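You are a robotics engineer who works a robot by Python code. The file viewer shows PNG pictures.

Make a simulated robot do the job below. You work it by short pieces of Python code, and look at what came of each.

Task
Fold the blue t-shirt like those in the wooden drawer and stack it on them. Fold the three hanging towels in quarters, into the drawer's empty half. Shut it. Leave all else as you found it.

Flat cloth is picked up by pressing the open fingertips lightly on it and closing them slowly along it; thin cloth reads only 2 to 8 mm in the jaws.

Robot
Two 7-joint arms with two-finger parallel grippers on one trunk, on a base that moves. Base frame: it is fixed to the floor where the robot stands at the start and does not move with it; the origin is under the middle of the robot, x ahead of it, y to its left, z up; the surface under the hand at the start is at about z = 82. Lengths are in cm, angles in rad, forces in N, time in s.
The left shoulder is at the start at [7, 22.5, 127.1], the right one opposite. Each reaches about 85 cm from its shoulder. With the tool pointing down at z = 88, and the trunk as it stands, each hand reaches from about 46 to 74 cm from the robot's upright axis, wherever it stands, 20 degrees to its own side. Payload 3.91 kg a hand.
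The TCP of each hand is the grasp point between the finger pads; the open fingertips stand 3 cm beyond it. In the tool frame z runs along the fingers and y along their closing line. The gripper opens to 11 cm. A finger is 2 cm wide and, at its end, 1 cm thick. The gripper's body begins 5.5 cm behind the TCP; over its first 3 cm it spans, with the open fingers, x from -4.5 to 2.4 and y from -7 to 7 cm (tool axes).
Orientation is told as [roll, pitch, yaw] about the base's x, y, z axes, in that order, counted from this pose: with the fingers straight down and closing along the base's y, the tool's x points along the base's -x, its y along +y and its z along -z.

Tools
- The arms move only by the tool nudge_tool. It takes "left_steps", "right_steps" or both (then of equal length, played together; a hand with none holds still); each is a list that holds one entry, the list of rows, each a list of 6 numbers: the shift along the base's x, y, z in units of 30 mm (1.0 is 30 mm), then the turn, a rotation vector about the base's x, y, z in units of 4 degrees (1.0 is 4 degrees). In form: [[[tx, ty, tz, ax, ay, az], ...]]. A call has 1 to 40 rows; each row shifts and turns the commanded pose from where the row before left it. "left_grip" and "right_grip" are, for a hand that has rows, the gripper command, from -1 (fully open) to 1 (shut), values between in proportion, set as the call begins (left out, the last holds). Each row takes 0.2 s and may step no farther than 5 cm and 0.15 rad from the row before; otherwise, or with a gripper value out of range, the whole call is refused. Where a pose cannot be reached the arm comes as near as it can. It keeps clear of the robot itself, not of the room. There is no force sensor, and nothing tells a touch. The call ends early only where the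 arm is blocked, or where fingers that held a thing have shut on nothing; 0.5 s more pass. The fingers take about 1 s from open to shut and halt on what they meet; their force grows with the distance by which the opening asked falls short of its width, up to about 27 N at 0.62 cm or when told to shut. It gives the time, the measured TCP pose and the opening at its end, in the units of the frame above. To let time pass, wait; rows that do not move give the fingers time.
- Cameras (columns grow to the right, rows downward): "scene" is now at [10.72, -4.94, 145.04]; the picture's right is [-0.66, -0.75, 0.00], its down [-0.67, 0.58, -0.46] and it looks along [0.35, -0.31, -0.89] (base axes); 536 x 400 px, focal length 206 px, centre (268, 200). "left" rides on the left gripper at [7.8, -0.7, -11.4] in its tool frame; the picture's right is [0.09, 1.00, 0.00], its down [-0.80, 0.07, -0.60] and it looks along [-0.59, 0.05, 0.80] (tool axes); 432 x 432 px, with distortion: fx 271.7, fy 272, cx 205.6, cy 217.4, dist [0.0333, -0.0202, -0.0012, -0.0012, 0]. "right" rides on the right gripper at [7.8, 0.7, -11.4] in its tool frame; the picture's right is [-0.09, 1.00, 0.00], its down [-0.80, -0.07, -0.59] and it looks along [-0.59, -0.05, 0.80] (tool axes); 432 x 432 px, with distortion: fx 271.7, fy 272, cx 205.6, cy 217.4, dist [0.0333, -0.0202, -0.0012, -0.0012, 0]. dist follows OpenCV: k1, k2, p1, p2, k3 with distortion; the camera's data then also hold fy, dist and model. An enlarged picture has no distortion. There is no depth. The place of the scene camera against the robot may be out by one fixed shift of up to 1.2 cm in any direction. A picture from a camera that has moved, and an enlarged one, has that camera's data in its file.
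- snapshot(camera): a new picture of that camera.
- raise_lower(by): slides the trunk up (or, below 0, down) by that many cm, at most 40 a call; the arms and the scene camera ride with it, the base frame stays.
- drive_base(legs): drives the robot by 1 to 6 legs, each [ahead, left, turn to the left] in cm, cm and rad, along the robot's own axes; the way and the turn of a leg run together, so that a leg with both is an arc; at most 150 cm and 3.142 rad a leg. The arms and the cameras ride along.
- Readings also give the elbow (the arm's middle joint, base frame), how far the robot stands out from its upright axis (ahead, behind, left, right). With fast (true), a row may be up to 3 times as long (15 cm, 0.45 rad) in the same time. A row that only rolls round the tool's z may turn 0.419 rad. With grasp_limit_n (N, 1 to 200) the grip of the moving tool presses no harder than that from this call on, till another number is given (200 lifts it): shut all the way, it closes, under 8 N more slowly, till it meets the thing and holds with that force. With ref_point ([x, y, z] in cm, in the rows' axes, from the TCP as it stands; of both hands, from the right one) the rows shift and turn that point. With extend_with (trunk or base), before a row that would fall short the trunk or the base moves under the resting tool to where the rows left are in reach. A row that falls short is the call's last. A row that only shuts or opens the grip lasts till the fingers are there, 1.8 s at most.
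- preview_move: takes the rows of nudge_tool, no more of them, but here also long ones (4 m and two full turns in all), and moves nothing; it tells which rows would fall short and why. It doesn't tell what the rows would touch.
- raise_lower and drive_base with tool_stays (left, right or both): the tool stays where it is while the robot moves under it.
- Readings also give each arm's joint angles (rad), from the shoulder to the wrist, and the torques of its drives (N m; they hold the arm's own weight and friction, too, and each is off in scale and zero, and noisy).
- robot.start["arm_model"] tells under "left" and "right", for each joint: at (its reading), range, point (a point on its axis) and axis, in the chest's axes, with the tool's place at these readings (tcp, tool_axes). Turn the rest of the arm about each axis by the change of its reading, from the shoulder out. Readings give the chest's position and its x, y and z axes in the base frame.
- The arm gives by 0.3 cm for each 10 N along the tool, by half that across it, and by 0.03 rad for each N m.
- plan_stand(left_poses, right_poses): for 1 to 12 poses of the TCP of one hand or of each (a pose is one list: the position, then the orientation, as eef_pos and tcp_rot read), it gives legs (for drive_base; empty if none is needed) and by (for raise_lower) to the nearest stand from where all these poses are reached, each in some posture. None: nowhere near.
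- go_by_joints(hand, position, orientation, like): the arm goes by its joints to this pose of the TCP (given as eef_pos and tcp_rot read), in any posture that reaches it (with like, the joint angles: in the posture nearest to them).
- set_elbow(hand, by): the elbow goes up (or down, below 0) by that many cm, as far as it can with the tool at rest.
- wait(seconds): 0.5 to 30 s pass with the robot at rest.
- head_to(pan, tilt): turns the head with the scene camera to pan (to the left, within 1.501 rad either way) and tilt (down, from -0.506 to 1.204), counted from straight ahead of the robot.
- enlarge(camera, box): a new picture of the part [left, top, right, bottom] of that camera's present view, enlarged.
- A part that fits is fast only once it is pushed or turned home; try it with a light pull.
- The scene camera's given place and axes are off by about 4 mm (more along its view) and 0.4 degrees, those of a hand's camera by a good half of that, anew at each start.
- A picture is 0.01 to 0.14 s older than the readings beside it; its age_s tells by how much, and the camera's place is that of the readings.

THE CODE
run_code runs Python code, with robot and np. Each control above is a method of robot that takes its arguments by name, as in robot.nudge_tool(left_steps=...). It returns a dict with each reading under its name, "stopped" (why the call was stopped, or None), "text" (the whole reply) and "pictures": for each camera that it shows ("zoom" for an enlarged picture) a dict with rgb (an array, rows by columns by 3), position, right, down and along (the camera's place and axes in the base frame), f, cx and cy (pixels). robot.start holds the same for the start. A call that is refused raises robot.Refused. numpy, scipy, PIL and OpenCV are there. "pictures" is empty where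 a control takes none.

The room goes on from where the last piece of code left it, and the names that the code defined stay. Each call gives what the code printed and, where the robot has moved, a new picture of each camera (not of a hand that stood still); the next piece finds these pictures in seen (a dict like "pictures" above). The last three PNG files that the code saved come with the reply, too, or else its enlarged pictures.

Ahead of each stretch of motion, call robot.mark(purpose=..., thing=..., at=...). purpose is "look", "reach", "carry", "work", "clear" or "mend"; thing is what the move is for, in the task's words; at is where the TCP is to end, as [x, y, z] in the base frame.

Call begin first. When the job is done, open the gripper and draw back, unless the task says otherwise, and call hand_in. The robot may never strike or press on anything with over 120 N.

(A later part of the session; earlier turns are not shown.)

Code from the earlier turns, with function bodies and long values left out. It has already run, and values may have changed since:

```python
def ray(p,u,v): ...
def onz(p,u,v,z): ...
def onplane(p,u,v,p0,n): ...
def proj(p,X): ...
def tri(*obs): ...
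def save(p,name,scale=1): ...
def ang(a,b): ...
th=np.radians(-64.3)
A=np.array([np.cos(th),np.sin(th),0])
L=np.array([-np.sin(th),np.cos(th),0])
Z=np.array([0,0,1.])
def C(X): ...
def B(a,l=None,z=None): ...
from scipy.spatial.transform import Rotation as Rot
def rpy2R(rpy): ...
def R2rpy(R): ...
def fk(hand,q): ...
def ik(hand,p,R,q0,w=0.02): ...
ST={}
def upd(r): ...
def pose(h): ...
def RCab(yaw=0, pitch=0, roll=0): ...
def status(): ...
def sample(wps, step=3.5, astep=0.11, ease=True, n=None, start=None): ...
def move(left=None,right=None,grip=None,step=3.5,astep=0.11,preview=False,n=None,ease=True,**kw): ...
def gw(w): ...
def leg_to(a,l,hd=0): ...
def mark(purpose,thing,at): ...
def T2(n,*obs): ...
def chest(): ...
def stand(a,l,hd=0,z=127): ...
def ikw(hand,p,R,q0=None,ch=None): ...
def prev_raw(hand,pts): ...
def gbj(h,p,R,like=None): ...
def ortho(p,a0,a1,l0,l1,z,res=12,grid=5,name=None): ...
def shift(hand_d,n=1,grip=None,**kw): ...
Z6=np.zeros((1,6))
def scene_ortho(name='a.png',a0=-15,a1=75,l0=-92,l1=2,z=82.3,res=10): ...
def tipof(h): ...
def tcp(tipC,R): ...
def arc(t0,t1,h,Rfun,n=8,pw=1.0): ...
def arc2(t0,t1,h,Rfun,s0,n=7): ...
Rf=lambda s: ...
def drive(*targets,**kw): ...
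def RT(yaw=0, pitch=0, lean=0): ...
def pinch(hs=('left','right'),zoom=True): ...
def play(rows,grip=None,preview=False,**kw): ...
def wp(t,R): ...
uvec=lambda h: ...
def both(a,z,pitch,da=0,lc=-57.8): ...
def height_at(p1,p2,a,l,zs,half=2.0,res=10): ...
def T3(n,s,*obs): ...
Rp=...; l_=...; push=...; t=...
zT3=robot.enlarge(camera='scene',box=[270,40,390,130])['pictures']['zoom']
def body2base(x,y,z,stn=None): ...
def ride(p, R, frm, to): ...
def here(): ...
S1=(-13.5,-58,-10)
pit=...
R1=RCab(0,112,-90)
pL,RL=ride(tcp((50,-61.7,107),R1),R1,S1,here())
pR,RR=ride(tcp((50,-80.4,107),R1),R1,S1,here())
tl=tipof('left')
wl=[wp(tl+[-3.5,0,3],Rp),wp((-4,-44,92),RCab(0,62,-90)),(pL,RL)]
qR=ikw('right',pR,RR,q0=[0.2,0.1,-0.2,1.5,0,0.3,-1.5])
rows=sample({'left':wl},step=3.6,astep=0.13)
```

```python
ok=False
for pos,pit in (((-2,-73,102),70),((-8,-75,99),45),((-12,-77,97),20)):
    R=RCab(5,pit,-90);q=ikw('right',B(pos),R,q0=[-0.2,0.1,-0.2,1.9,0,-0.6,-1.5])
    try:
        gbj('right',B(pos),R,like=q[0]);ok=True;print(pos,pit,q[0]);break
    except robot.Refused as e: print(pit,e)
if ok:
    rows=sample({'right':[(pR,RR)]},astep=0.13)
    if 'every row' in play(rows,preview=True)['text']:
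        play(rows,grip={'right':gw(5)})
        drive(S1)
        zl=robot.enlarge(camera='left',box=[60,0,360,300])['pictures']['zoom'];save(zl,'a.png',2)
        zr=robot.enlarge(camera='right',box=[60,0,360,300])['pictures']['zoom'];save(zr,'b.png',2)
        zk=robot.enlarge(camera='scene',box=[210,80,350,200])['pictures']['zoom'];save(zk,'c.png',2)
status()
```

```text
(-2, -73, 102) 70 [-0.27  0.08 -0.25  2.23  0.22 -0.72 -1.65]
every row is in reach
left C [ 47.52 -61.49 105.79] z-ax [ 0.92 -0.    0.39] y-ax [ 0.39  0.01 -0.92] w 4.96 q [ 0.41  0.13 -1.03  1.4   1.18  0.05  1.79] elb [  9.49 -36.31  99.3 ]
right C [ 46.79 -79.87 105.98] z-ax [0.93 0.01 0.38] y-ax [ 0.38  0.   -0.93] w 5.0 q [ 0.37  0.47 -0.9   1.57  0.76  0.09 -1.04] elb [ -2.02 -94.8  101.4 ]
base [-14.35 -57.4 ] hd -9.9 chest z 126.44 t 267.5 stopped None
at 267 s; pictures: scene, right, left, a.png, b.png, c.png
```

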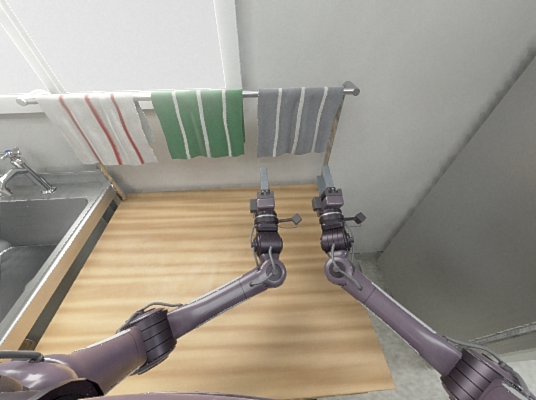

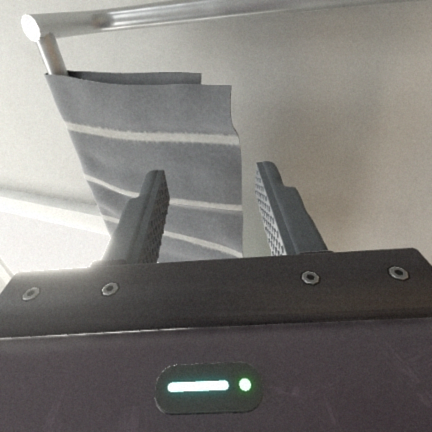

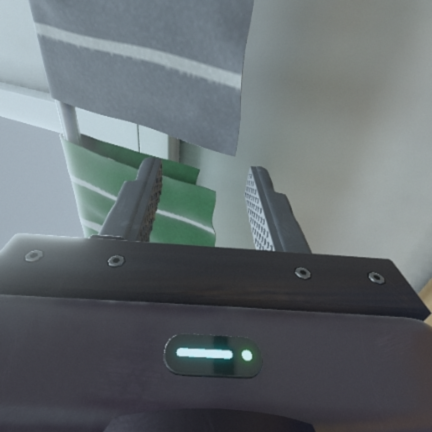

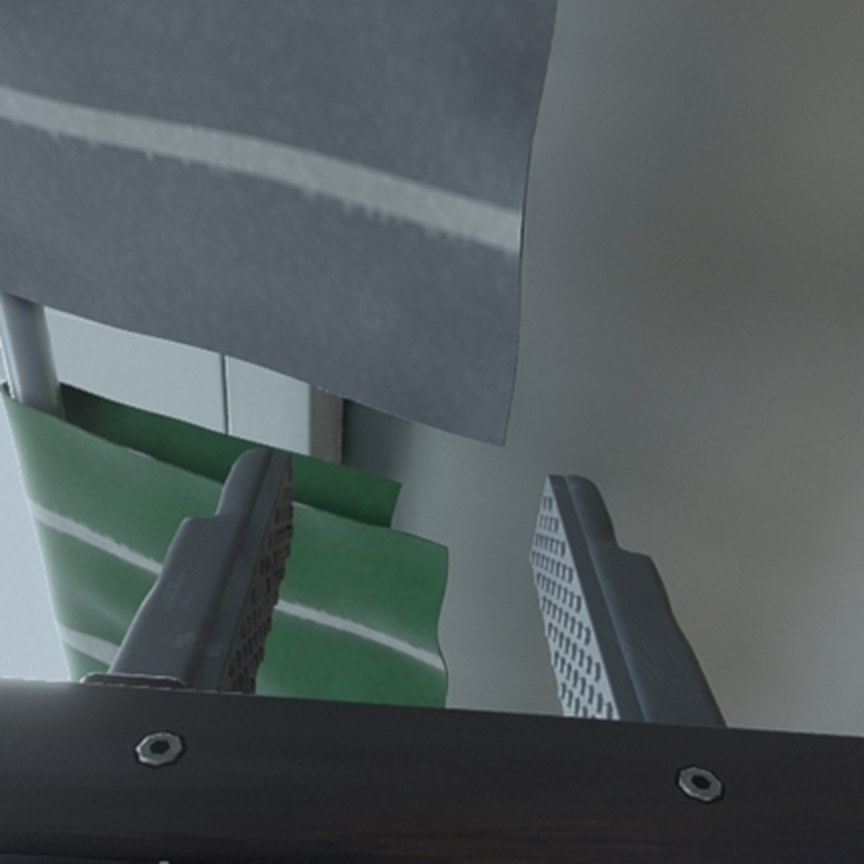

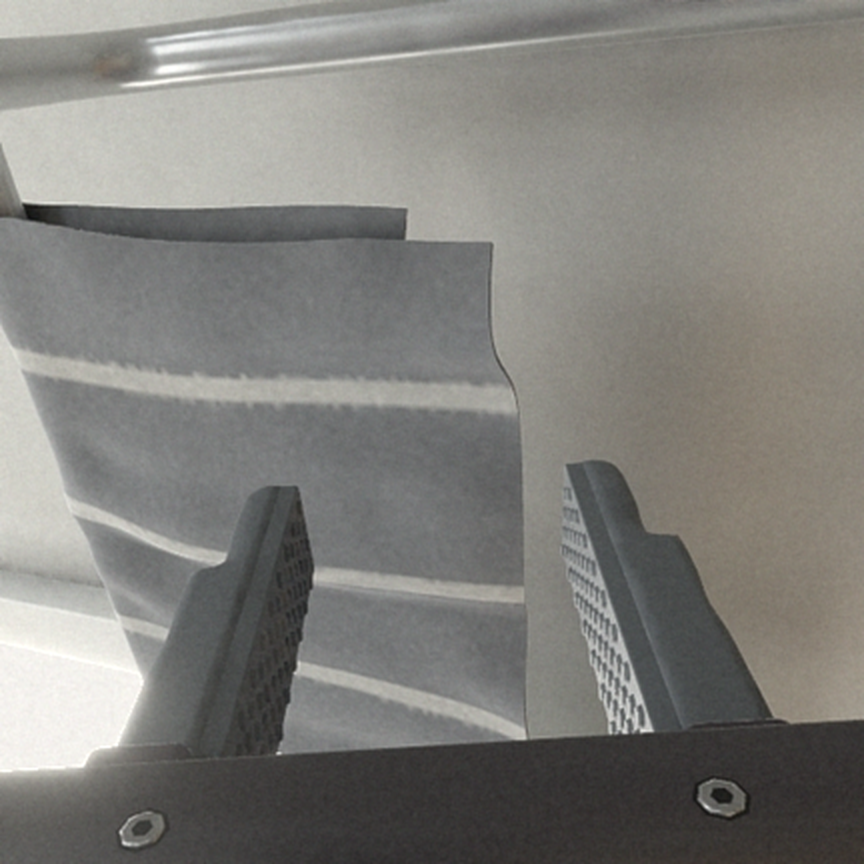

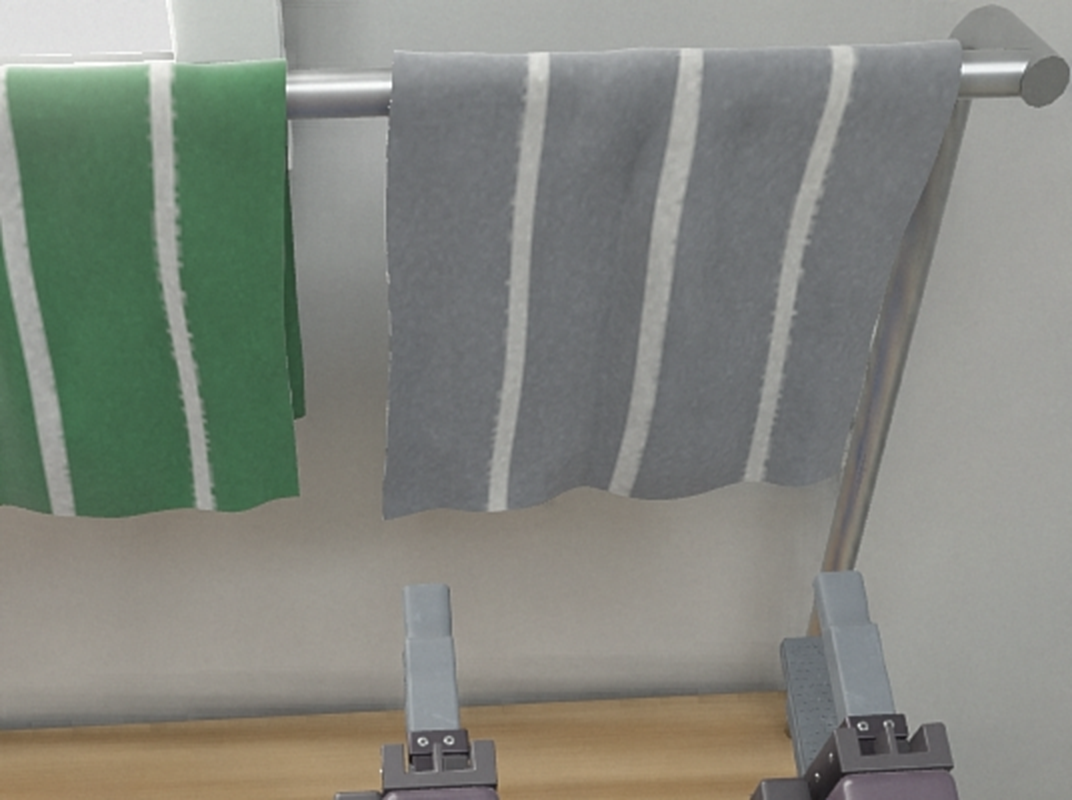

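```python
cL=T2('corner L',(zl,504,446),(zk,384,519))
sL=T2('stripe L',(zl,521,232),(zk,497,511))
cR=T2('corner R',(zr,493,243),(zk,838,476))
sR=T2('stripe R',(zr,518,400),(zk,755,481))
T2('green R',(zl,447,547),(zk,299,495))
T2('green back R',(zl,402,484),(zk,304,417))
print(C(onplane(zr,406/2,208/2,B(60.5,0,0),A)),C(onplane(zr,406/2,208/2,B(62,0,0),A)))
```

```text
corner L [ 58.11 -59.55 107.38] [0.12 0.12]
stripe L [ 57.88 -65.25 107.73] [0.18 0.18]
corner R [ 58.99 -82.72 108.3 ] [0.22 0.22]
stripe R [ 59.29 -78.37 107.89] [0. 0.]
green R [ 58.36 -55.46 108.84] [0.15 0.15]
green back R [ 60.85 -55.93 111.64] [0.17 0.17]
[ 60.5  -83.57 111.58] [ 62.   -83.31 112.24]
at 267 s; pictures: none, as the robot has not moved
```

```python
R2=RCab(0,136,-90);zt=R2[:,2]
def rail_grasp(EL,ER):
    gL=tcp(np.array(EL)+[0.5,0,2.0],R2);gR=tcp(np.array(ER)+[0.5,0,2.0],R2)
    rows=sample({'left':[(gL-4.5*zt,R2),(gL,R2)],'right':[(gR-4.5*zt,R2),(gR,R2)]},step=2.0,astep=0.1)
    if 'every row' in play(rows,preview=True)['text']:
        play(rows,grip={'left':gw(5),'right':gw(5)})
        print(tipof('left'),tipof('right'))
        return True
if rail_grasp((58.1,-61.6,107.5),(58.8,-80.6,108.1)):
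    a=robot.enlarge(camera='left',box=[100,60,320,280])['pictures']['zoom'];save(a,'a.png',1.5)
    a=robot.enlarge(camera='right',box=[100,60,320,280])['pictures']['zoom'];save(a,'b.png',1.5)
```

```text
left hand would fall short: row 5 (row 5: the arm would meet the robot's body; short by 1.1 cm and 0.07 rad; the last pose is in reach with the trunk moved by -5.0 cm; with extend_with the robot looks for a place from which the rows are in reach)
at 267 s; pictures: scene
```

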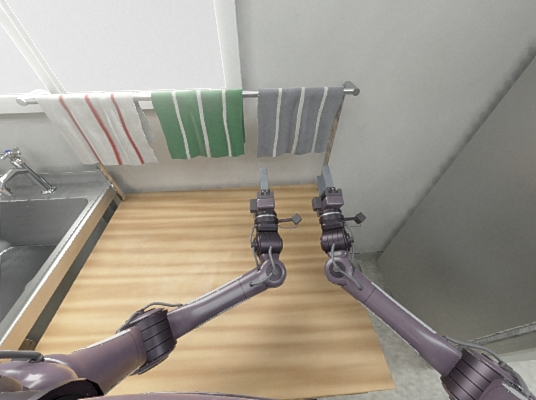

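```python
def rail_grasp(EL,ER,opts=((134,-8,0),(132,-12,0),(128,-14,0),(125,-18,0))):
    for pit,yl,yr in opts:
        Rl=RCab(yl,pit,-90);Rr=RCab(yr,pit,-90)
        gL=tcp(np.array(EL)+[0.6,0,2.0],Rl);gR=tcp(np.array(ER)+[0.6,0,2.0],Rr)
        rows=sample({'left':[(gL-4.5*Rl[:,2],Rl),(gL,Rl)],'right':[(gR-4.5*Rr[:,2],Rr),(gR,Rr)]},step=2.0,astep=0.1)
        if 'every row' in play(rows,preview=True)['text']:
            play(rows,grip={'left':gw(5),'right':gw(5)})
            print(pit,yl,yr,tipof('left'),tipof('right'))
            a=robot.enlarge(camera='left',box=[100,60,320,280])['pictures']['zoom'];save(a,'a.png',1.5)
            a=robot.enlarge(camera='right',box=[100,60,320,280])['pictures']['zoom'];save(a,'b.png',1.5)
            return True
rail_grasp((58.1,-61.6,107.5),(58.8,-80.6,108.1))
```

```text
every row is in reach
134 -8 0 [ 58.66 -61.65 109.5 ] [ 59.39 -80.66 110.05]
at 270 s; pictures: scene, right, left, a.png, b.png
```

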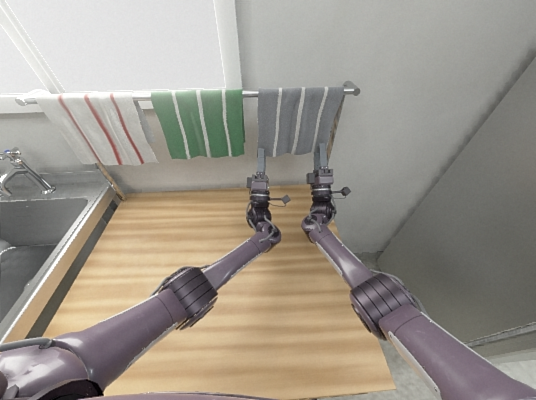

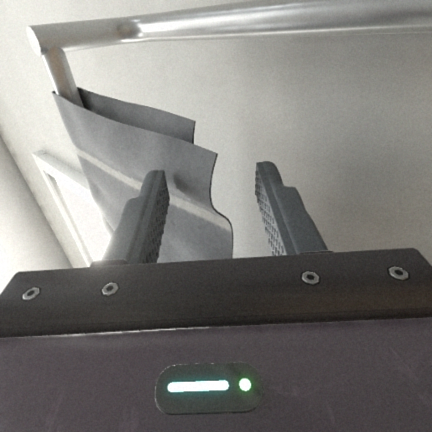

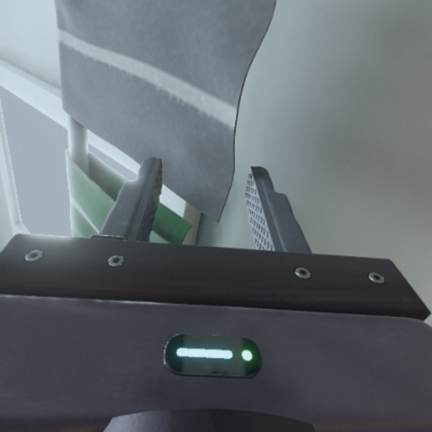

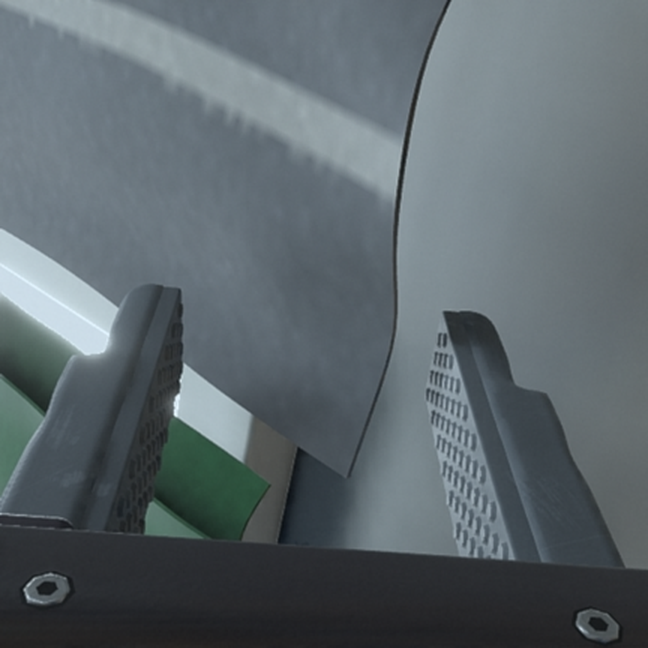

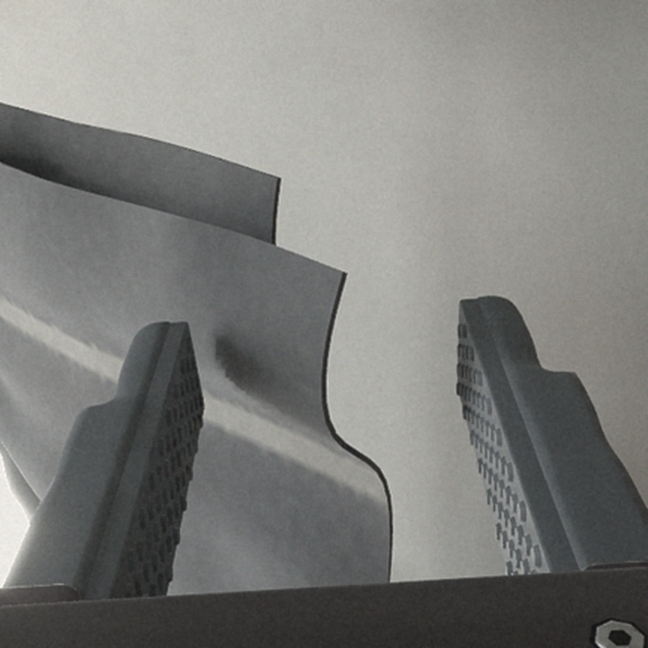

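```python
al=robot.enlarge(camera='left',box=[100,60,320,280])['pictures']['zoom'];ar=robot.enlarge(camera='right',box=[100,60,320,280])['pictures']['zoom']
def intool(h,X):
    p,R=pose(h);return R.T@(B(X)-p)
def tri_s(*obs):
    X,e=tri(*[(p,u/s,v/s) for p,u,v,s in obs]);return C(X),np.round(e,2)
for h,obs in (('left',[(al,349,477,1.5),(zl,504,446,2)]),('left',[(al,400,168,1.5),(zl,521,232,2)]),('right',[(ar,346,273,1.5),(zr,493,243,2)]),('right',[(ar,386,490,1.5),(zr,518,400,2)]),('right',[(ar,330,432,1.5),(zr,495,355,2)])):
    X,e=tri_s(*obs);print(h,X,e,'tool',intool(h,X))
```

```text
left [ 58.01 -59.74 107.4 ] [0.02 0.02] tool [-1.8   0.89  0.89]
left [ 57.84 -65.46 107.76] [0.03 0.03] tool [3.89 1.07 1.59]
right [ 58.85 -82.93 108.37] [0.01 0.01] tool [2.27 0.83 1.44]
right [ 58.9  -78.52 107.76] [0.02 0.02] tool [-2.14  1.32  1.05]
right [ 57.94 -80.23 108.15] [0.03 0.03] tool [-0.43  0.36  0.63]
at 270 s; pictures: 358_zoom.png, 359_zoom.png
```

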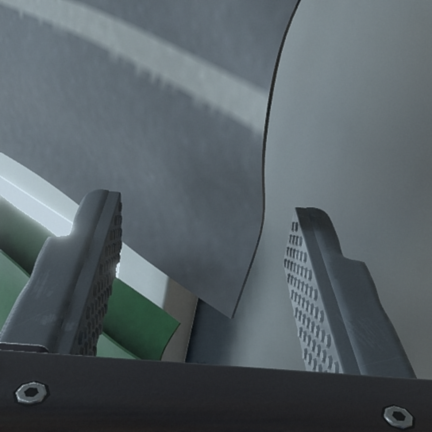

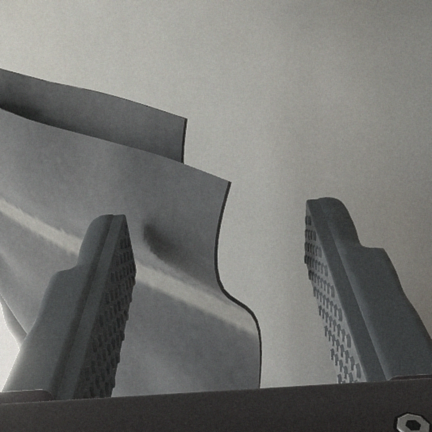

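```python
play({'left':Z6,'right':Z6},grip={'left':1,'right':1},grasp_limit_n=200)
status()
def RD(dyaw,pitch): return RCab(dyaw,pitch,-90)
def slay(l0,sg,amid,half,prof):
    # sg=-1: fold lies to the right (-l) of the open end l0 ; prof: (s,z,pitch)
    wl=[];wr=[]
    for s,z,pit in prof:
        R=RD(90*sg,pit)
        wl.append(wp((amid-sg*half,l0+sg*s,z),R));wr.append(wp((amid+sg*half,l0+sg*s,z),R))
    return wl,wr
def virt(wps,stn,zc):
    dz=ST['chest position'][2]-zc;h=here()
    return [(ride(p,R,stn,h)[0]+dz*Z,ride(p,R,stn,h)[1]) for p,R in wps]
def prev2(wl,wr,n=38,tag=''):
    rows={}
    S=sample({'left':wl,'right':wr},step=4.5,astep=0.14,ease=False)
    k=int(np.ceil(len(S['left'])/n))
    for h in S:
        out=[]
        for i in range(0,len(S[h]),k):
            c=S[h][i:i+k];Rr=Rot.identity()
            for r_ in c: Rr=Rot.from_rotvec(np.radians(r_[3:]*4))*Rr
            out.append(np.concatenate([c[:,:3].sum(0),np.degrees(Rr.as_rotvec())/4]))
        rows[h]=np.array(out)
    t=robot.preview_move(**{h+'_steps':[rows[h].tolist()] for h in rows})['text']
    import re
    print(tag,len(rows['left']),re.sub(r'; (the last|another|no clear|with extend)[^)\n]*\)?[^\n]*','',t.replace('(1 is at the shoulder)','')).replace('\n',' | ')[:420]);return 'every row' in t
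prof=[(0,122,45),(8,114,40),(19,102,35),(10,92,35),(1,83.5,38)]
for stn in ((-33,-32,-35),(-33,-26,-45),(-28,-22,-55),(-38,-30,-40)):
    for zc in (130,138):
        wl,wr=slay(-60,-1,9,9.6,prof)
        prev2(virt(wl,stn,zc),virt(wr,stn,zc),tag=(stn,zc))
```

```text
left C [ 56.53 -61.35 107.4 ] z-ax [ 0.71 -0.1   0.7 ] y-ax [ 0.69 -0.1  -0.72] w 0.2 q [ 0.68 -0.13 -0.76  0.6   1.13  0.7   2.27] elb [ 15.26 -44.85 104.5 ]
right C [ 57.22 -80.65 108.02] z-ax [ 0.72 -0.    0.69] y-ax [ 0.69  0.   -0.72] w 0.2 q [ 0.74 -0.05 -0.63  0.56  0.84  0.85 -0.83] elb [ 10.63 -81.69 105.6 ]
base [-14.34 -57.41] hd -9.9 chest z 126.44 t 271.5 stopped None
((-33, -32, -35), 130) 34 left hand would fall short: row 17 (row 17: joint 5, 7 at its end ; short by 0.2 cm and 0.105 rad | right hand would fall short: row 8, 9, 10, 11, 12, 13, 14, 15, 16, 17, 18, 33, 34 (row 8: the arm would meet the robot's body; short by 2.2 cm and 0.105 rad
((-33, -32, -35), 138) 32 right hand would fall short: row 8, 9, 10, 11, 12, 13, 14, 15, 16, 17, 30, 32 (row 8: the arm would meet the robot's body; short by 0.9 cm and 0.052 rad
((-33, -26, -45), 130) 35 left hand would fall short: row 17, 18 (row 17: joint 5, 7 at its end ; short by 0.1 cm and 0.087 rad | right hand would fall short: row 8, 9, 10, 11, 12, 13, 14, 15, 16, 17, 18, 34 (row 8: the arm would meet the robot's body; short by 1.0 cm and 0.052 rad
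((-33, -26, -45), 138) 32 right hand would fall short: row 8, 9, 10, 11, 12, 13, 14, 15, 16, 17, 30 (row 8: the arm would meet the robot's body; short by 0.8 cm and 0.052 rad
((-28, -22, -55), 130) 38 left hand would fall short: row 16, 17, 18, 19 (row 16: joint 5, 7 at its end ; short by 0.2 cm and 0.087 rad | right hand would fall short: row 9, 10, 11, 12, 13, 14, 15, 16, 17, 18, 19, 38 (row 9: the arm would meet the robot's body; short by 0.9 cm and 0.035 rad
((-28, -22, -55), 138) 35 left hand would fall short: row 17, 18 (row 17: joint 5, 7 at its end ; short by 0.1 cm and 0.087 rad | right hand would fall short: row 9, 10, 11, 12, 13, 14, 15, 16, 17, 18, 33 (row 9: the arm would meet the robot's body; short by 0.7 cm and 0.035 rad
((-38, -30, -40), 130) 35 right hand would fall short: row 8, 9, 10, 11, 12, 13, 14, 15, 16, 17, 18, 33 (row 8: the arm would meet the robot's body; short by 1.7 cm and 0.087 rad
((-38, -30, -40), 138) 32 right hand would fall short: row 8, 9, 10, 11, 12, 13, 14, 15, 16, 17, 29 (row 8: the arm would meet the robot's body; short by 1.8 cm and 0.105 rad
at 272 s; pictures: scene, right, left
```

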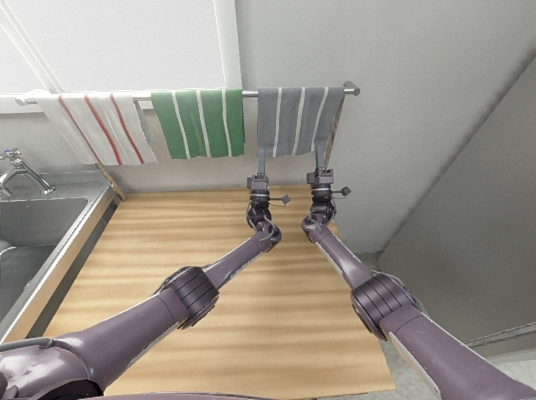

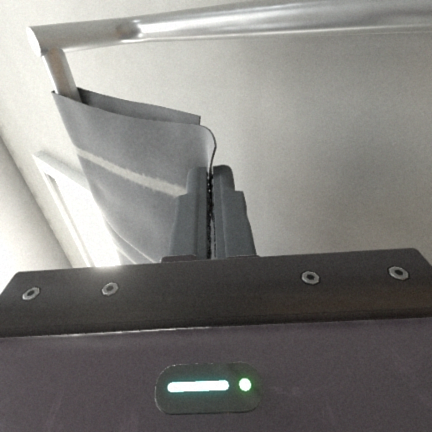

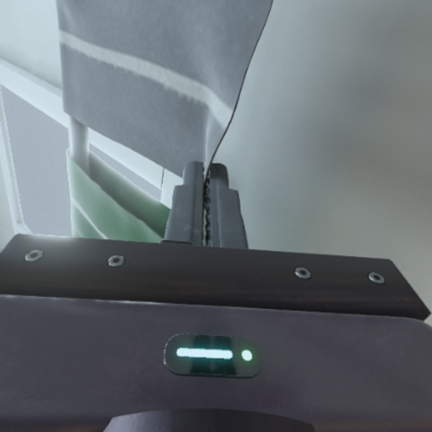

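```python
def pair(a,lc,z,pit,half=9.65,yaw=0):
    R=RCab(yaw,pit,-90);c,s=np.cos(np.radians(yaw)),np.sin(np.radians(yaw))
    return wp((a-s*half,lc+c*half,z),R),wp((a+s*half,lc-c*half,z),R)
def pairs(lst): return [p[0] for p in lst],[p[1] for p in lst]
S2=(-56,-71,0)
wl,wr=pairs([pair(-1,-71,122,72),pair(8,-71,112,62),pair(21,-71,102,60),pair(9,-71,92,55),pair(-1,-71,83.3,55)])
for zc in (132,136): prev2(virt(wl,S2,zc),virt(wr,S2,zc),tag=zc)
h=here();c0=np.array(h[:2])+55*uvec(h[2])
wl,wr=pairs([pair(51,-70,112,112,yaw=-4),pair(c0[0],c0[1],116,75,yaw=h[2])])
rows=sample({'left':wl,'right':wr},step=3,astep=0.13);play(rows,preview=True);
```

```text
132 32 left hand would fall short: row 12 (row 12: the arm would meet the other arm; short by 0.1 cm and 0.07 rad
136 30 every row is in reach
every row is in reach
at 272 s; pictures: scene
```

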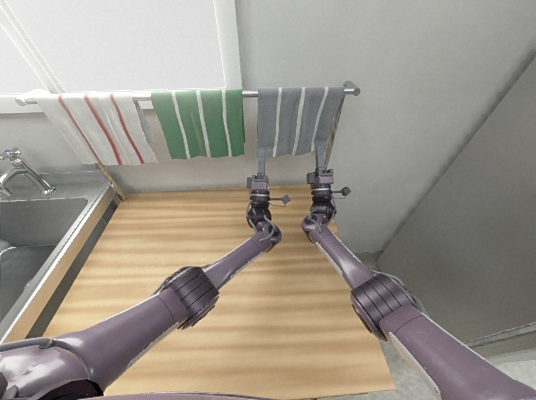

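```python
wl,wr=pairs([pair(51,-70,111,112,yaw=-4),pair(c0[0],c0[1],113.5,76,yaw=h[2])])
mark('carry','grey towel, off the rail to the table',B(-1,-61,124))
move(left=wl,right=wr,step=3,astep=0.13)
upd(robot.raise_lower(by=9.6))
drive(S2)
status();print(tipof('left'),tipof('right'))
```

```text
left C [ -4.42 -61.93 123.84] z-ax [ 0.97 -0.01 -0.24] y-ax [-0.24 -0.   -0.97] w 0.2 q [ 0.34  0.24 -0.91  2.27  1.34 -0.94  1.04] elb [-38.13 -42.8  108.7 ]
right C [ -4.73 -81.3  123.84] z-ax [ 0.97 -0.01 -0.24] y-ax [-0.24  0.   -0.97] w 0.2 q [ 0.41  0.32 -0.97  2.27  1.41 -0.98 -2.07] elb [ -37.11 -101.33  109.9 ]
base [-56.53 -71.04] hd -0.7 chest z 136.02 t 280.7 stopped None
[ -1.51 -61.97 123.12] [ -1.82 -81.34 123.11]
at 281 s; pictures: scene, right, left
```

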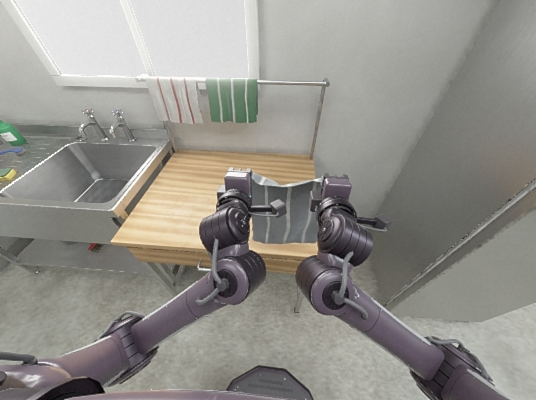

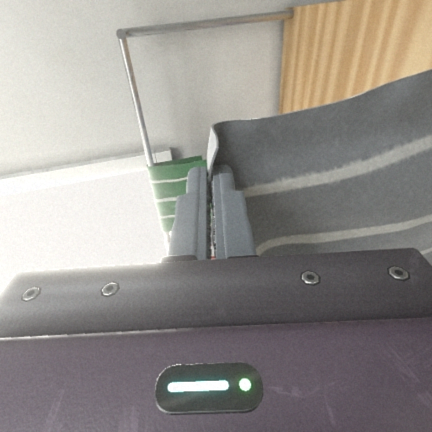

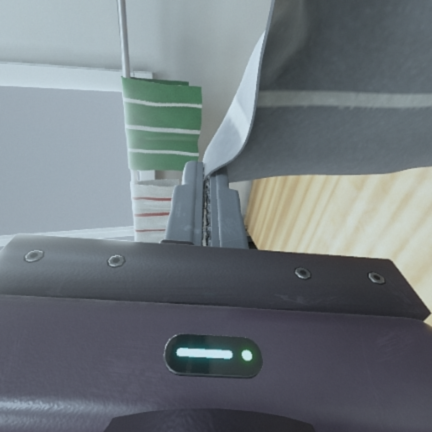

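```python
zk=robot.enlarge(camera='scene',box=[215,160,355,265])['pictures']['zoom'];save(zk,'a.png',2)
for a_ in (-2,0,2): print(a_,C(onplane(seen['scene'],262,243,B(a_,0,0),A)),C(onplane(seen['scene'],300,243,B(a_,0,0),A)))
```

```text
-2 [ -2.   -64.38  92.48] [ -2.   -77.75  94.33]
0 [  0.   -64.09  89.29] [  0.   -78.14  91.23]
2 [  2.   -63.81  86.1 ] [  2.   -78.52  88.13]
at 285 s; pictures: a.png
```

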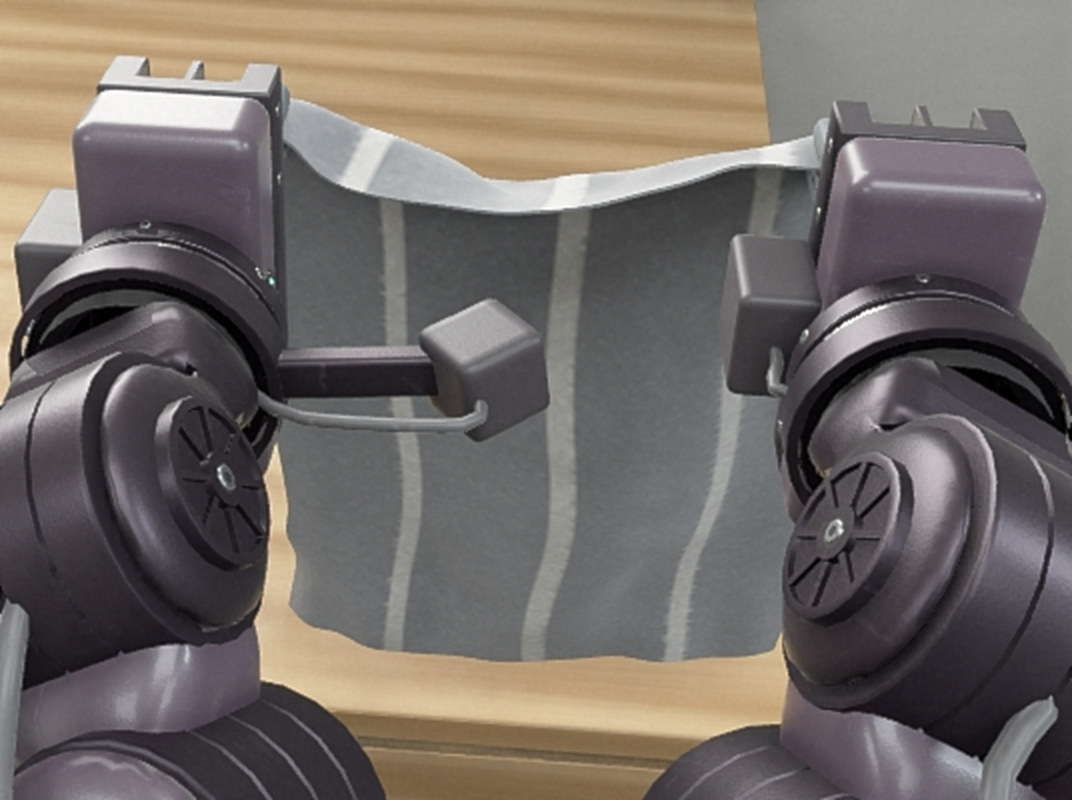

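```python
hw=9.9;lc=-71.3
wl,wr=pairs([pair(-6,lc,119,72,hw),pair(-5.5,lc,112,66,hw),pair(4,lc,105,62,hw),pair(16,lc,101,60,hw)])
rows=sample({'left':wl,'right':wr},step=2.4)
if 'every row' in play(rows,preview=True)['text']:
    mark('work','grey towel, lay its lower half on the table',wl[-1][0])
    play(rows);status()
    zk=robot.enlarge(camera='scene',box=[215,175,355,280])['pictures']['zoom'];save(zk,'a.png',2)
```

```text
every row is in reach
left C [ 13.36 -61.41 102.46] z-ax [ 0.87 -0.   -0.5 ] y-ax [-0.5  -0.   -0.87] w 0.2 q [ 0.37  0.04 -0.46  1.39  0.35 -0.72  1.73] elb [-36.58 -48.1  108.8 ]
right C [ 13.42 -81.17 102.46] z-ax [ 0.87 -0.   -0.5 ] y-ax [-0.5  -0.   -0.87] w 0.2 q [ 0.4   0.07 -0.51  1.38  0.32 -0.73 -1.34] elb [-36.41 -94.79 109.1 ]
base [-56.53 -71.04] hd -0.7 chest z 136.06 t 289.4 stopped None
at 289 s; pictures: scene, right, left, a.png
```

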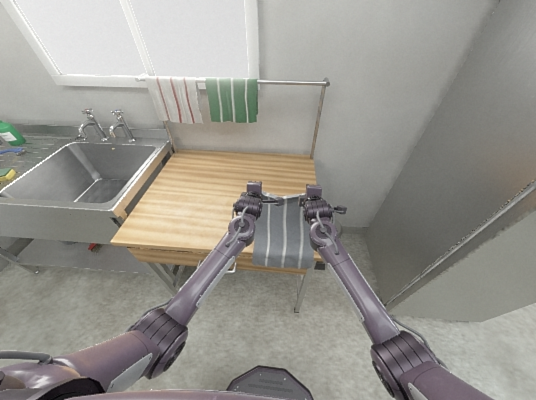

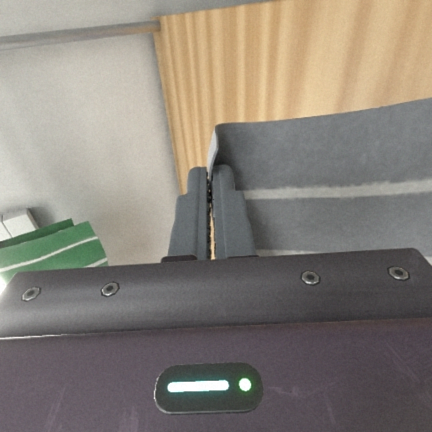

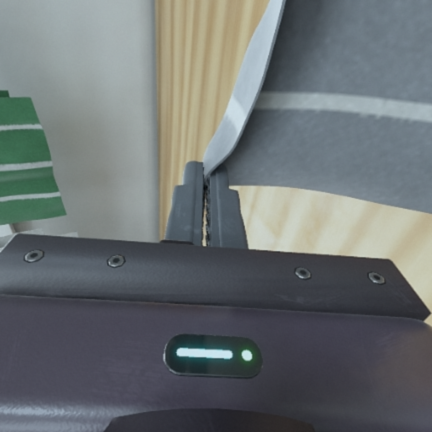

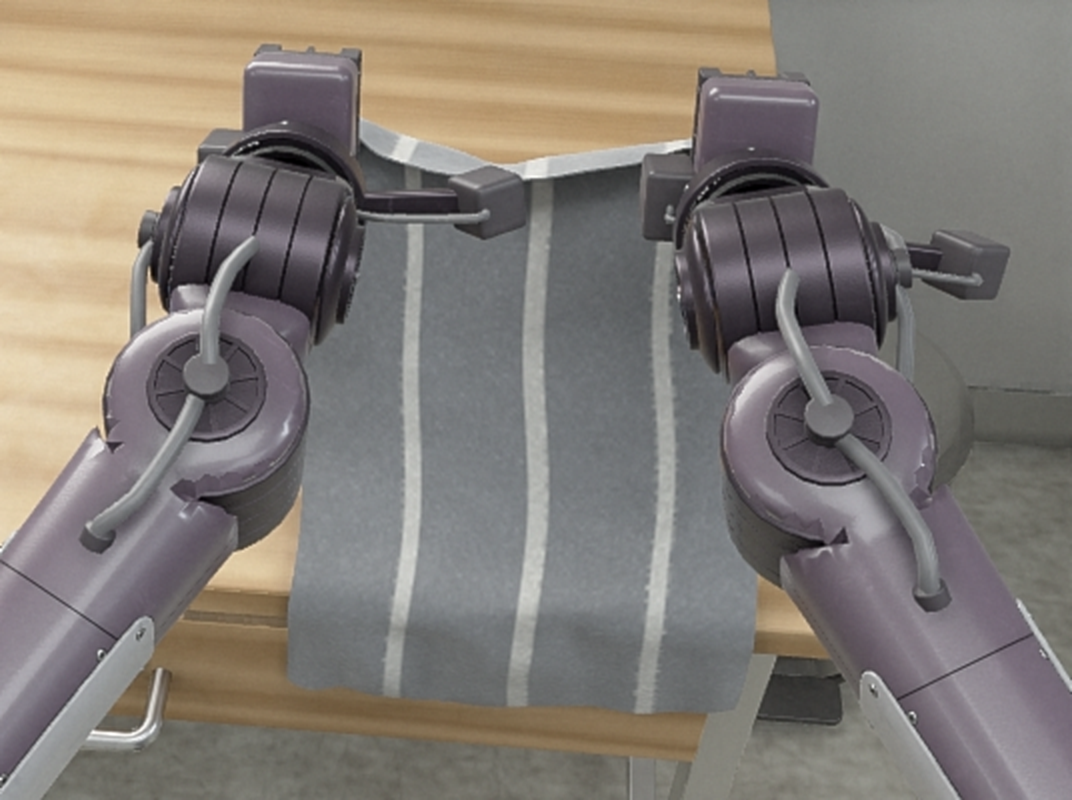

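```python
for a_ in (-2,-3,-4): print(a_,C(onplane(zk,290/2,680/2,B(a_,0,0),A)),C(onplane(zk,520/2,707/2,B(a_,0,0),A)),C(onplane(zk,738/2,712/2,B(a_,0,0),A)))
wl,wr=pairs([pair(20.5,lc,100.5,62,hw)])
rows=sample({'left':wl,'right':wr},step=2)
if 'every row' in play(rows,preview=True)['text']:
    play(rows)
    zk=robot.enlarge(camera='scene',box=[215,175,355,280])['pictures']['zoom'];save(zk,'a.png',2)
    ortho(zk,-10,20,-92,-52,82.2,res=22,grid=2,name='b.png')
```

```text
-2 [ -2.   -60.1   75.72] [ -2.   -72.79  74.78] [ -2.   -84.42  76.3 ]
-3 [ -3.   -60.35  77.75] [ -3.   -72.72  76.83] [ -3.   -84.06  78.31]
-4 [ -4.   -60.6   79.78] [ -4.   -72.65  78.88] [ -4.   -83.7   80.33]
every row is in reach
at 291 s; pictures: scene, right, left, a.png, b.png
```

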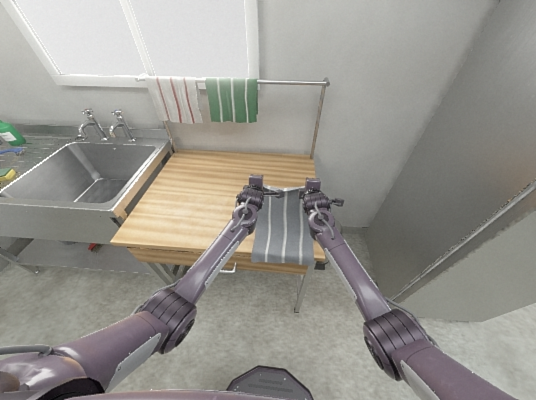

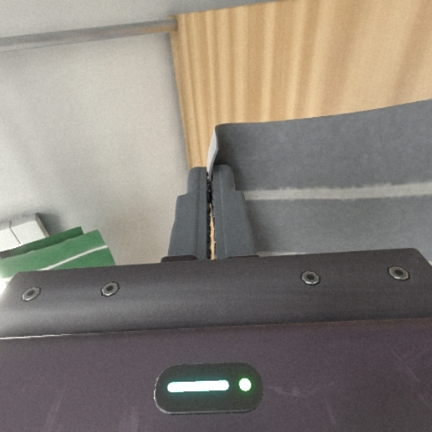

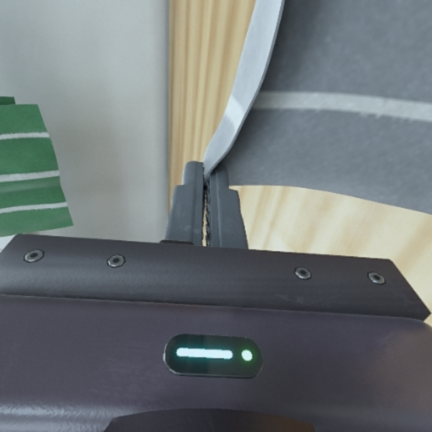

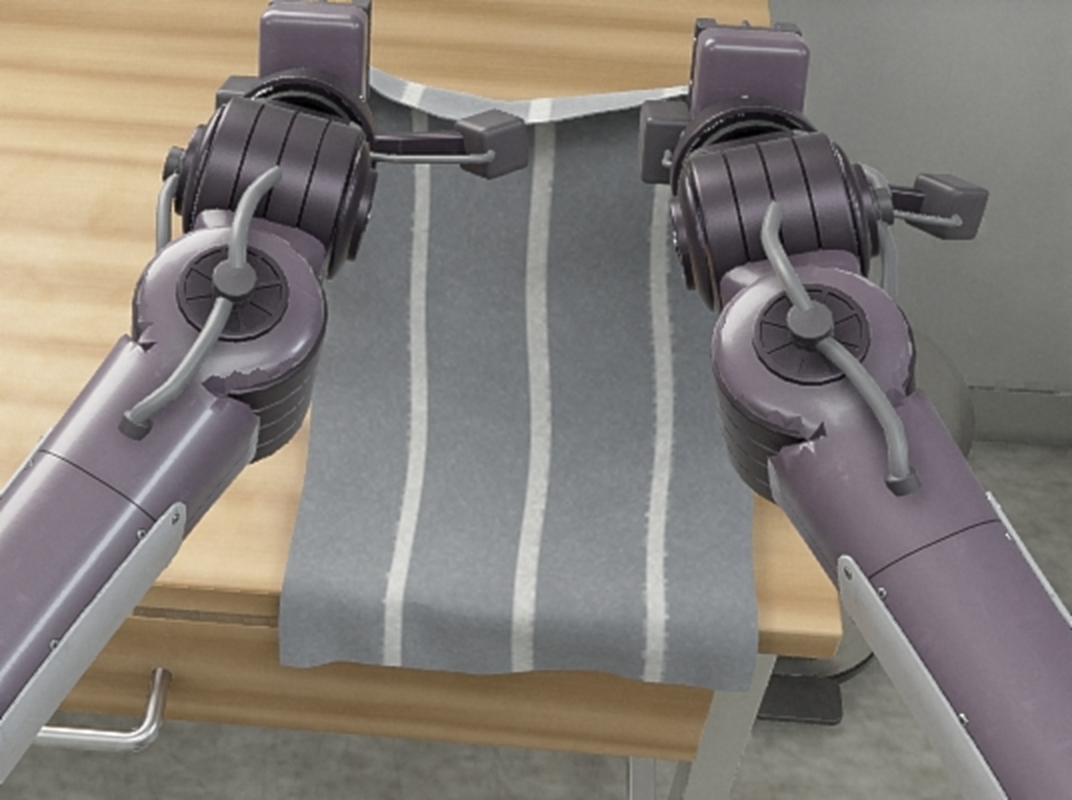

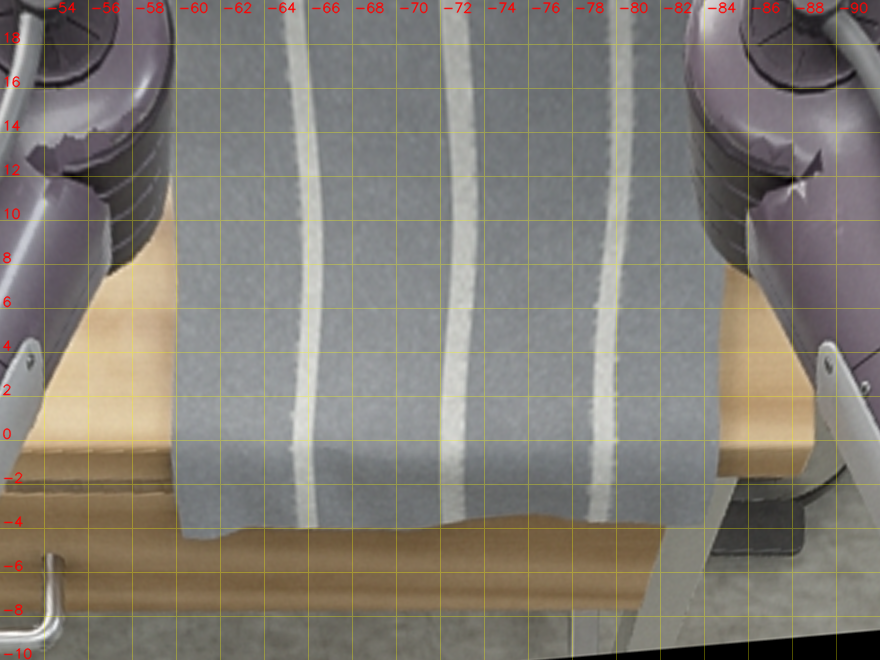

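```python
lc=-72.0
wl,wr=pairs([pair(21.2,-71.4,100,62,hw),pair(16,-71.6,98,62,hw),pair(8,lc,91.5,66,hw),pair(2,lc,86.3,72,hw),pair(-0.6,lc,84.0,76,hw)])
rows=sample({'left':wl,'right':wr},step=2.0)
if 'every row' in play(rows,preview=True)['text']:
    mark('work','grey towel, fold it in half',wl[-1][0])
    play(rows);status()
    zk=robot.enlarge(camera='scene',box=[215,175,355,280])['pictures']['zoom'];save(zk,'a.png',2)
    ortho(zk,-10,24,-92,-52,82.5,res=22,grid=2,name='b.png')
```

```text
every row is in reach
left C [ -3.45 -62.11  84.77] z-ax [ 0.97 -0.   -0.24] y-ax [-0.24  0.   -0.97] w 0.2 q [-0.05  0.07 -0.64  1.21  0.63  0.1   1.85] elb [-49.11 -47.4  106.  ]
right C [ -3.57 -81.94  84.71] z-ax [ 0.97  0.   -0.24] y-ax [-0.24 -0.   -0.97] w 0.2 q [-0.04  0.13 -0.67  1.23  0.61  0.08 -1.24] elb [-49.49 -96.15 106.1 ]
base [-56.52 -71.05] hd -0.7 chest z 136.05 t 295.6 stopped None
at 296 s; pictures: scene, right, left, a.png, b.png
```

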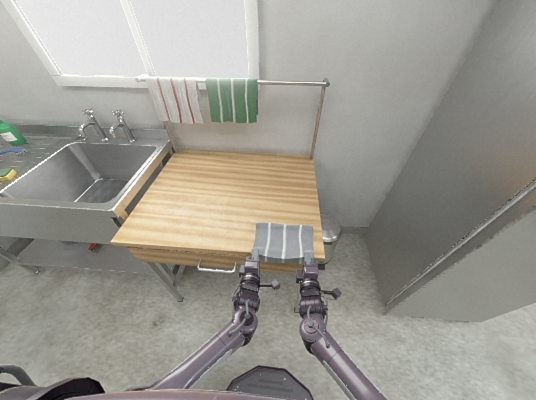

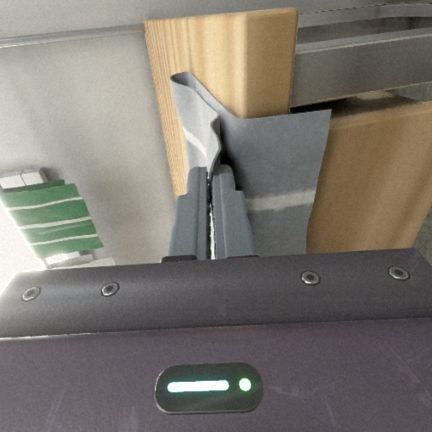

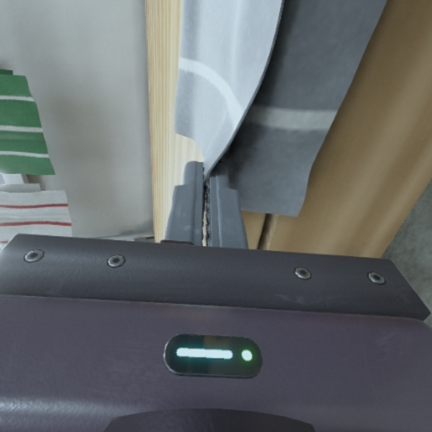

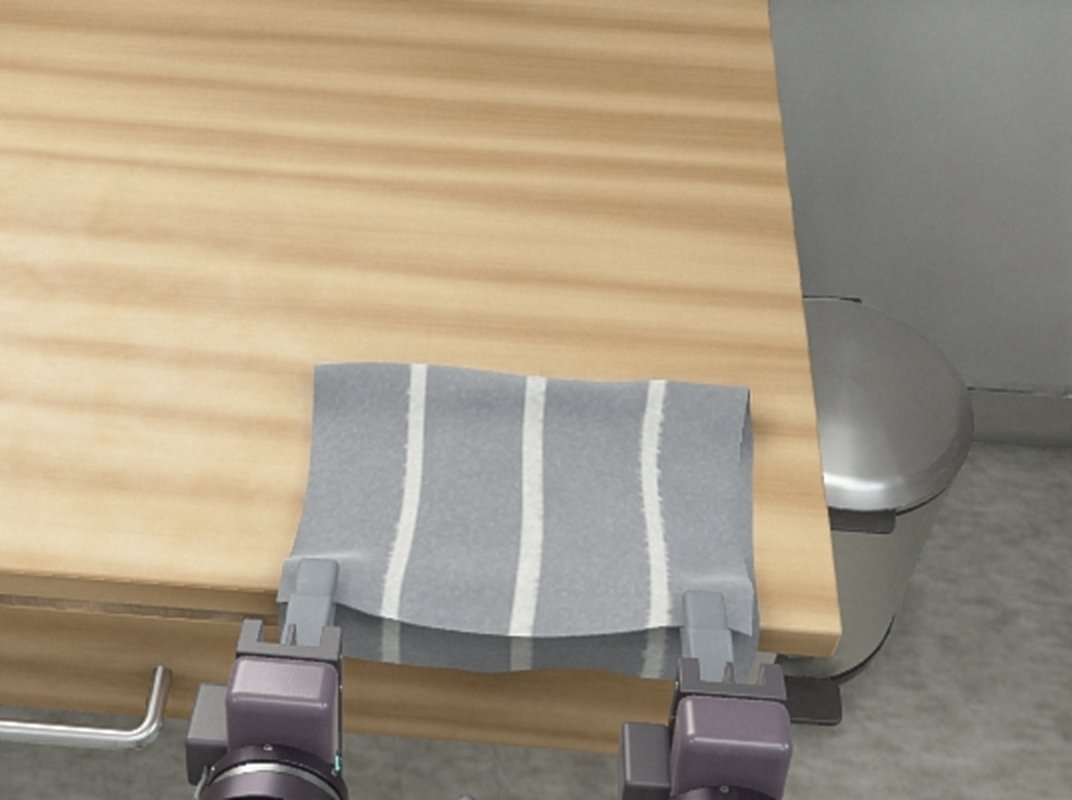

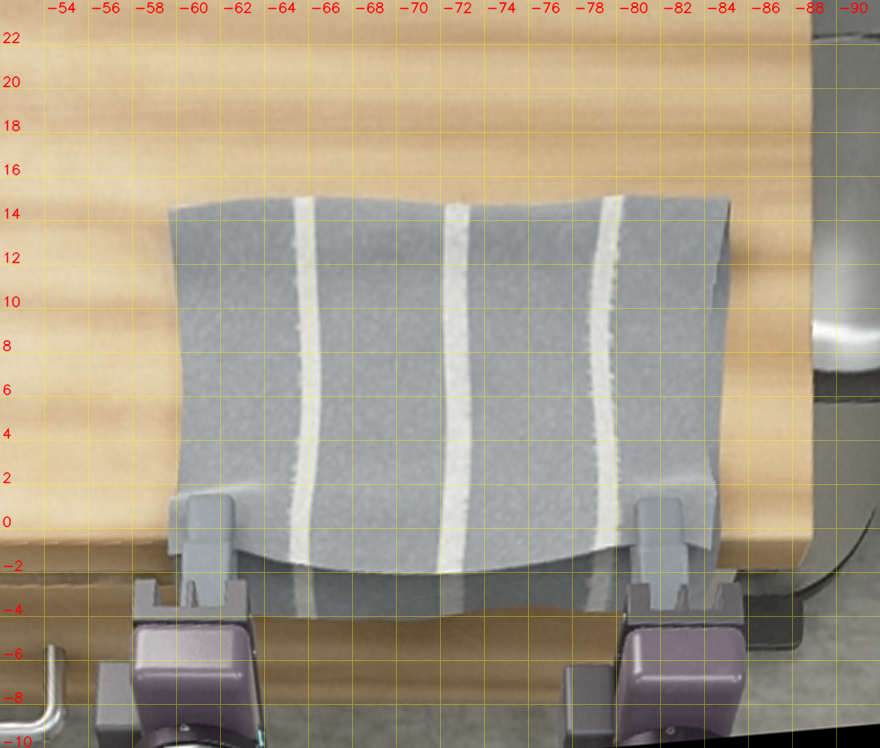

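```python
pl=seen['left'];pr=seen['right']
print('bot stripe L',*tri_s((pl,333,119,1),(zk,392,663,2)))
print('bot stripe R',*tri_s((pr,314,197,1),(zk,653,678,2)))
print('top stripe L',*tri_s((pl,243,118,1),(zk,391,620,2)))
print('bot corner R',C(onplane(pr,331,110,B(0,-84.5,0),L)),'bot corner L',C(onplane(pl,297,215,B(0,-60,0),L)))
print('fold R',*tri_s((pr,176,75,1),(zk,749,389,2)))
print('top corner L',C(onz(zk,278/2,601/2,84.3)),'R',C(onz(zk,752/2,635/2,84.3)))
```

```text
bot stripe L [ -1.46 -65.73  77.42] [0.04 0.04]
bot stripe R [ -1.24 -79.66  77.14] [0.29 0.29]
top stripe L [ -1.82 -65.8   82.79] [0.09 0.09]
bot corner R [ -0.01 -84.5   75.89] bot corner L [ -2.28 -60.    78.23]
fold R [ 14.71 -85.12  82.81] [0.04 0.04]
top corner L [ -2.13 -59.95  84.3 ] R [ -1.92 -83.95  84.3 ]
at 296 s; pictures: none, as the robot has not moved
```

```python
wl,wr=pairs([pair(4,lc,89.5,70,hw),pair(15,lc,99,64,hw),pair(24.2,lc,101,68,hw)])
rows=sample({'left':wl,'right':wr},step=2.4)
if 'every row' in play(rows,preview=True)['text']:
    mark('mend','grey towel, even the two halves',wl[-1][0])
    play(rows);status()
    zk=robot.enlarge(camera='scene',box=[235,215,335,290])['pictures']['zoom'];save(zk,'a.png',2)
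    ortho(zk,-10,14,-92,-52,82.2,res=22,grid=2,name='b.png')
```

```text
every row is in reach
left C [ 21.4  -62.1  102.08] z-ax [ 0.93  0.01 -0.37] y-ax [-0.37 -0.   -0.93] w 0.2 q [ 0.61 -0.05 -0.44  0.95  0.32 -0.41  1.8 ] elb [-30.63 -50.96 112.5 ]
right C [ 21.51 -81.83 102.07] z-ax [ 0.93  0.   -0.38] y-ax [-0.38  0.   -0.93] w 0.2 q [ 0.62 -0.01 -0.47  0.95  0.26 -0.42 -1.28] elb [-30.72 -92.42 112.7 ]
base [-56.53 -71.04] hd -0.7 chest z 135.99 t 299.6 stopped None
at 300 s; pictures: scene, right, left, a.png, b.png
```

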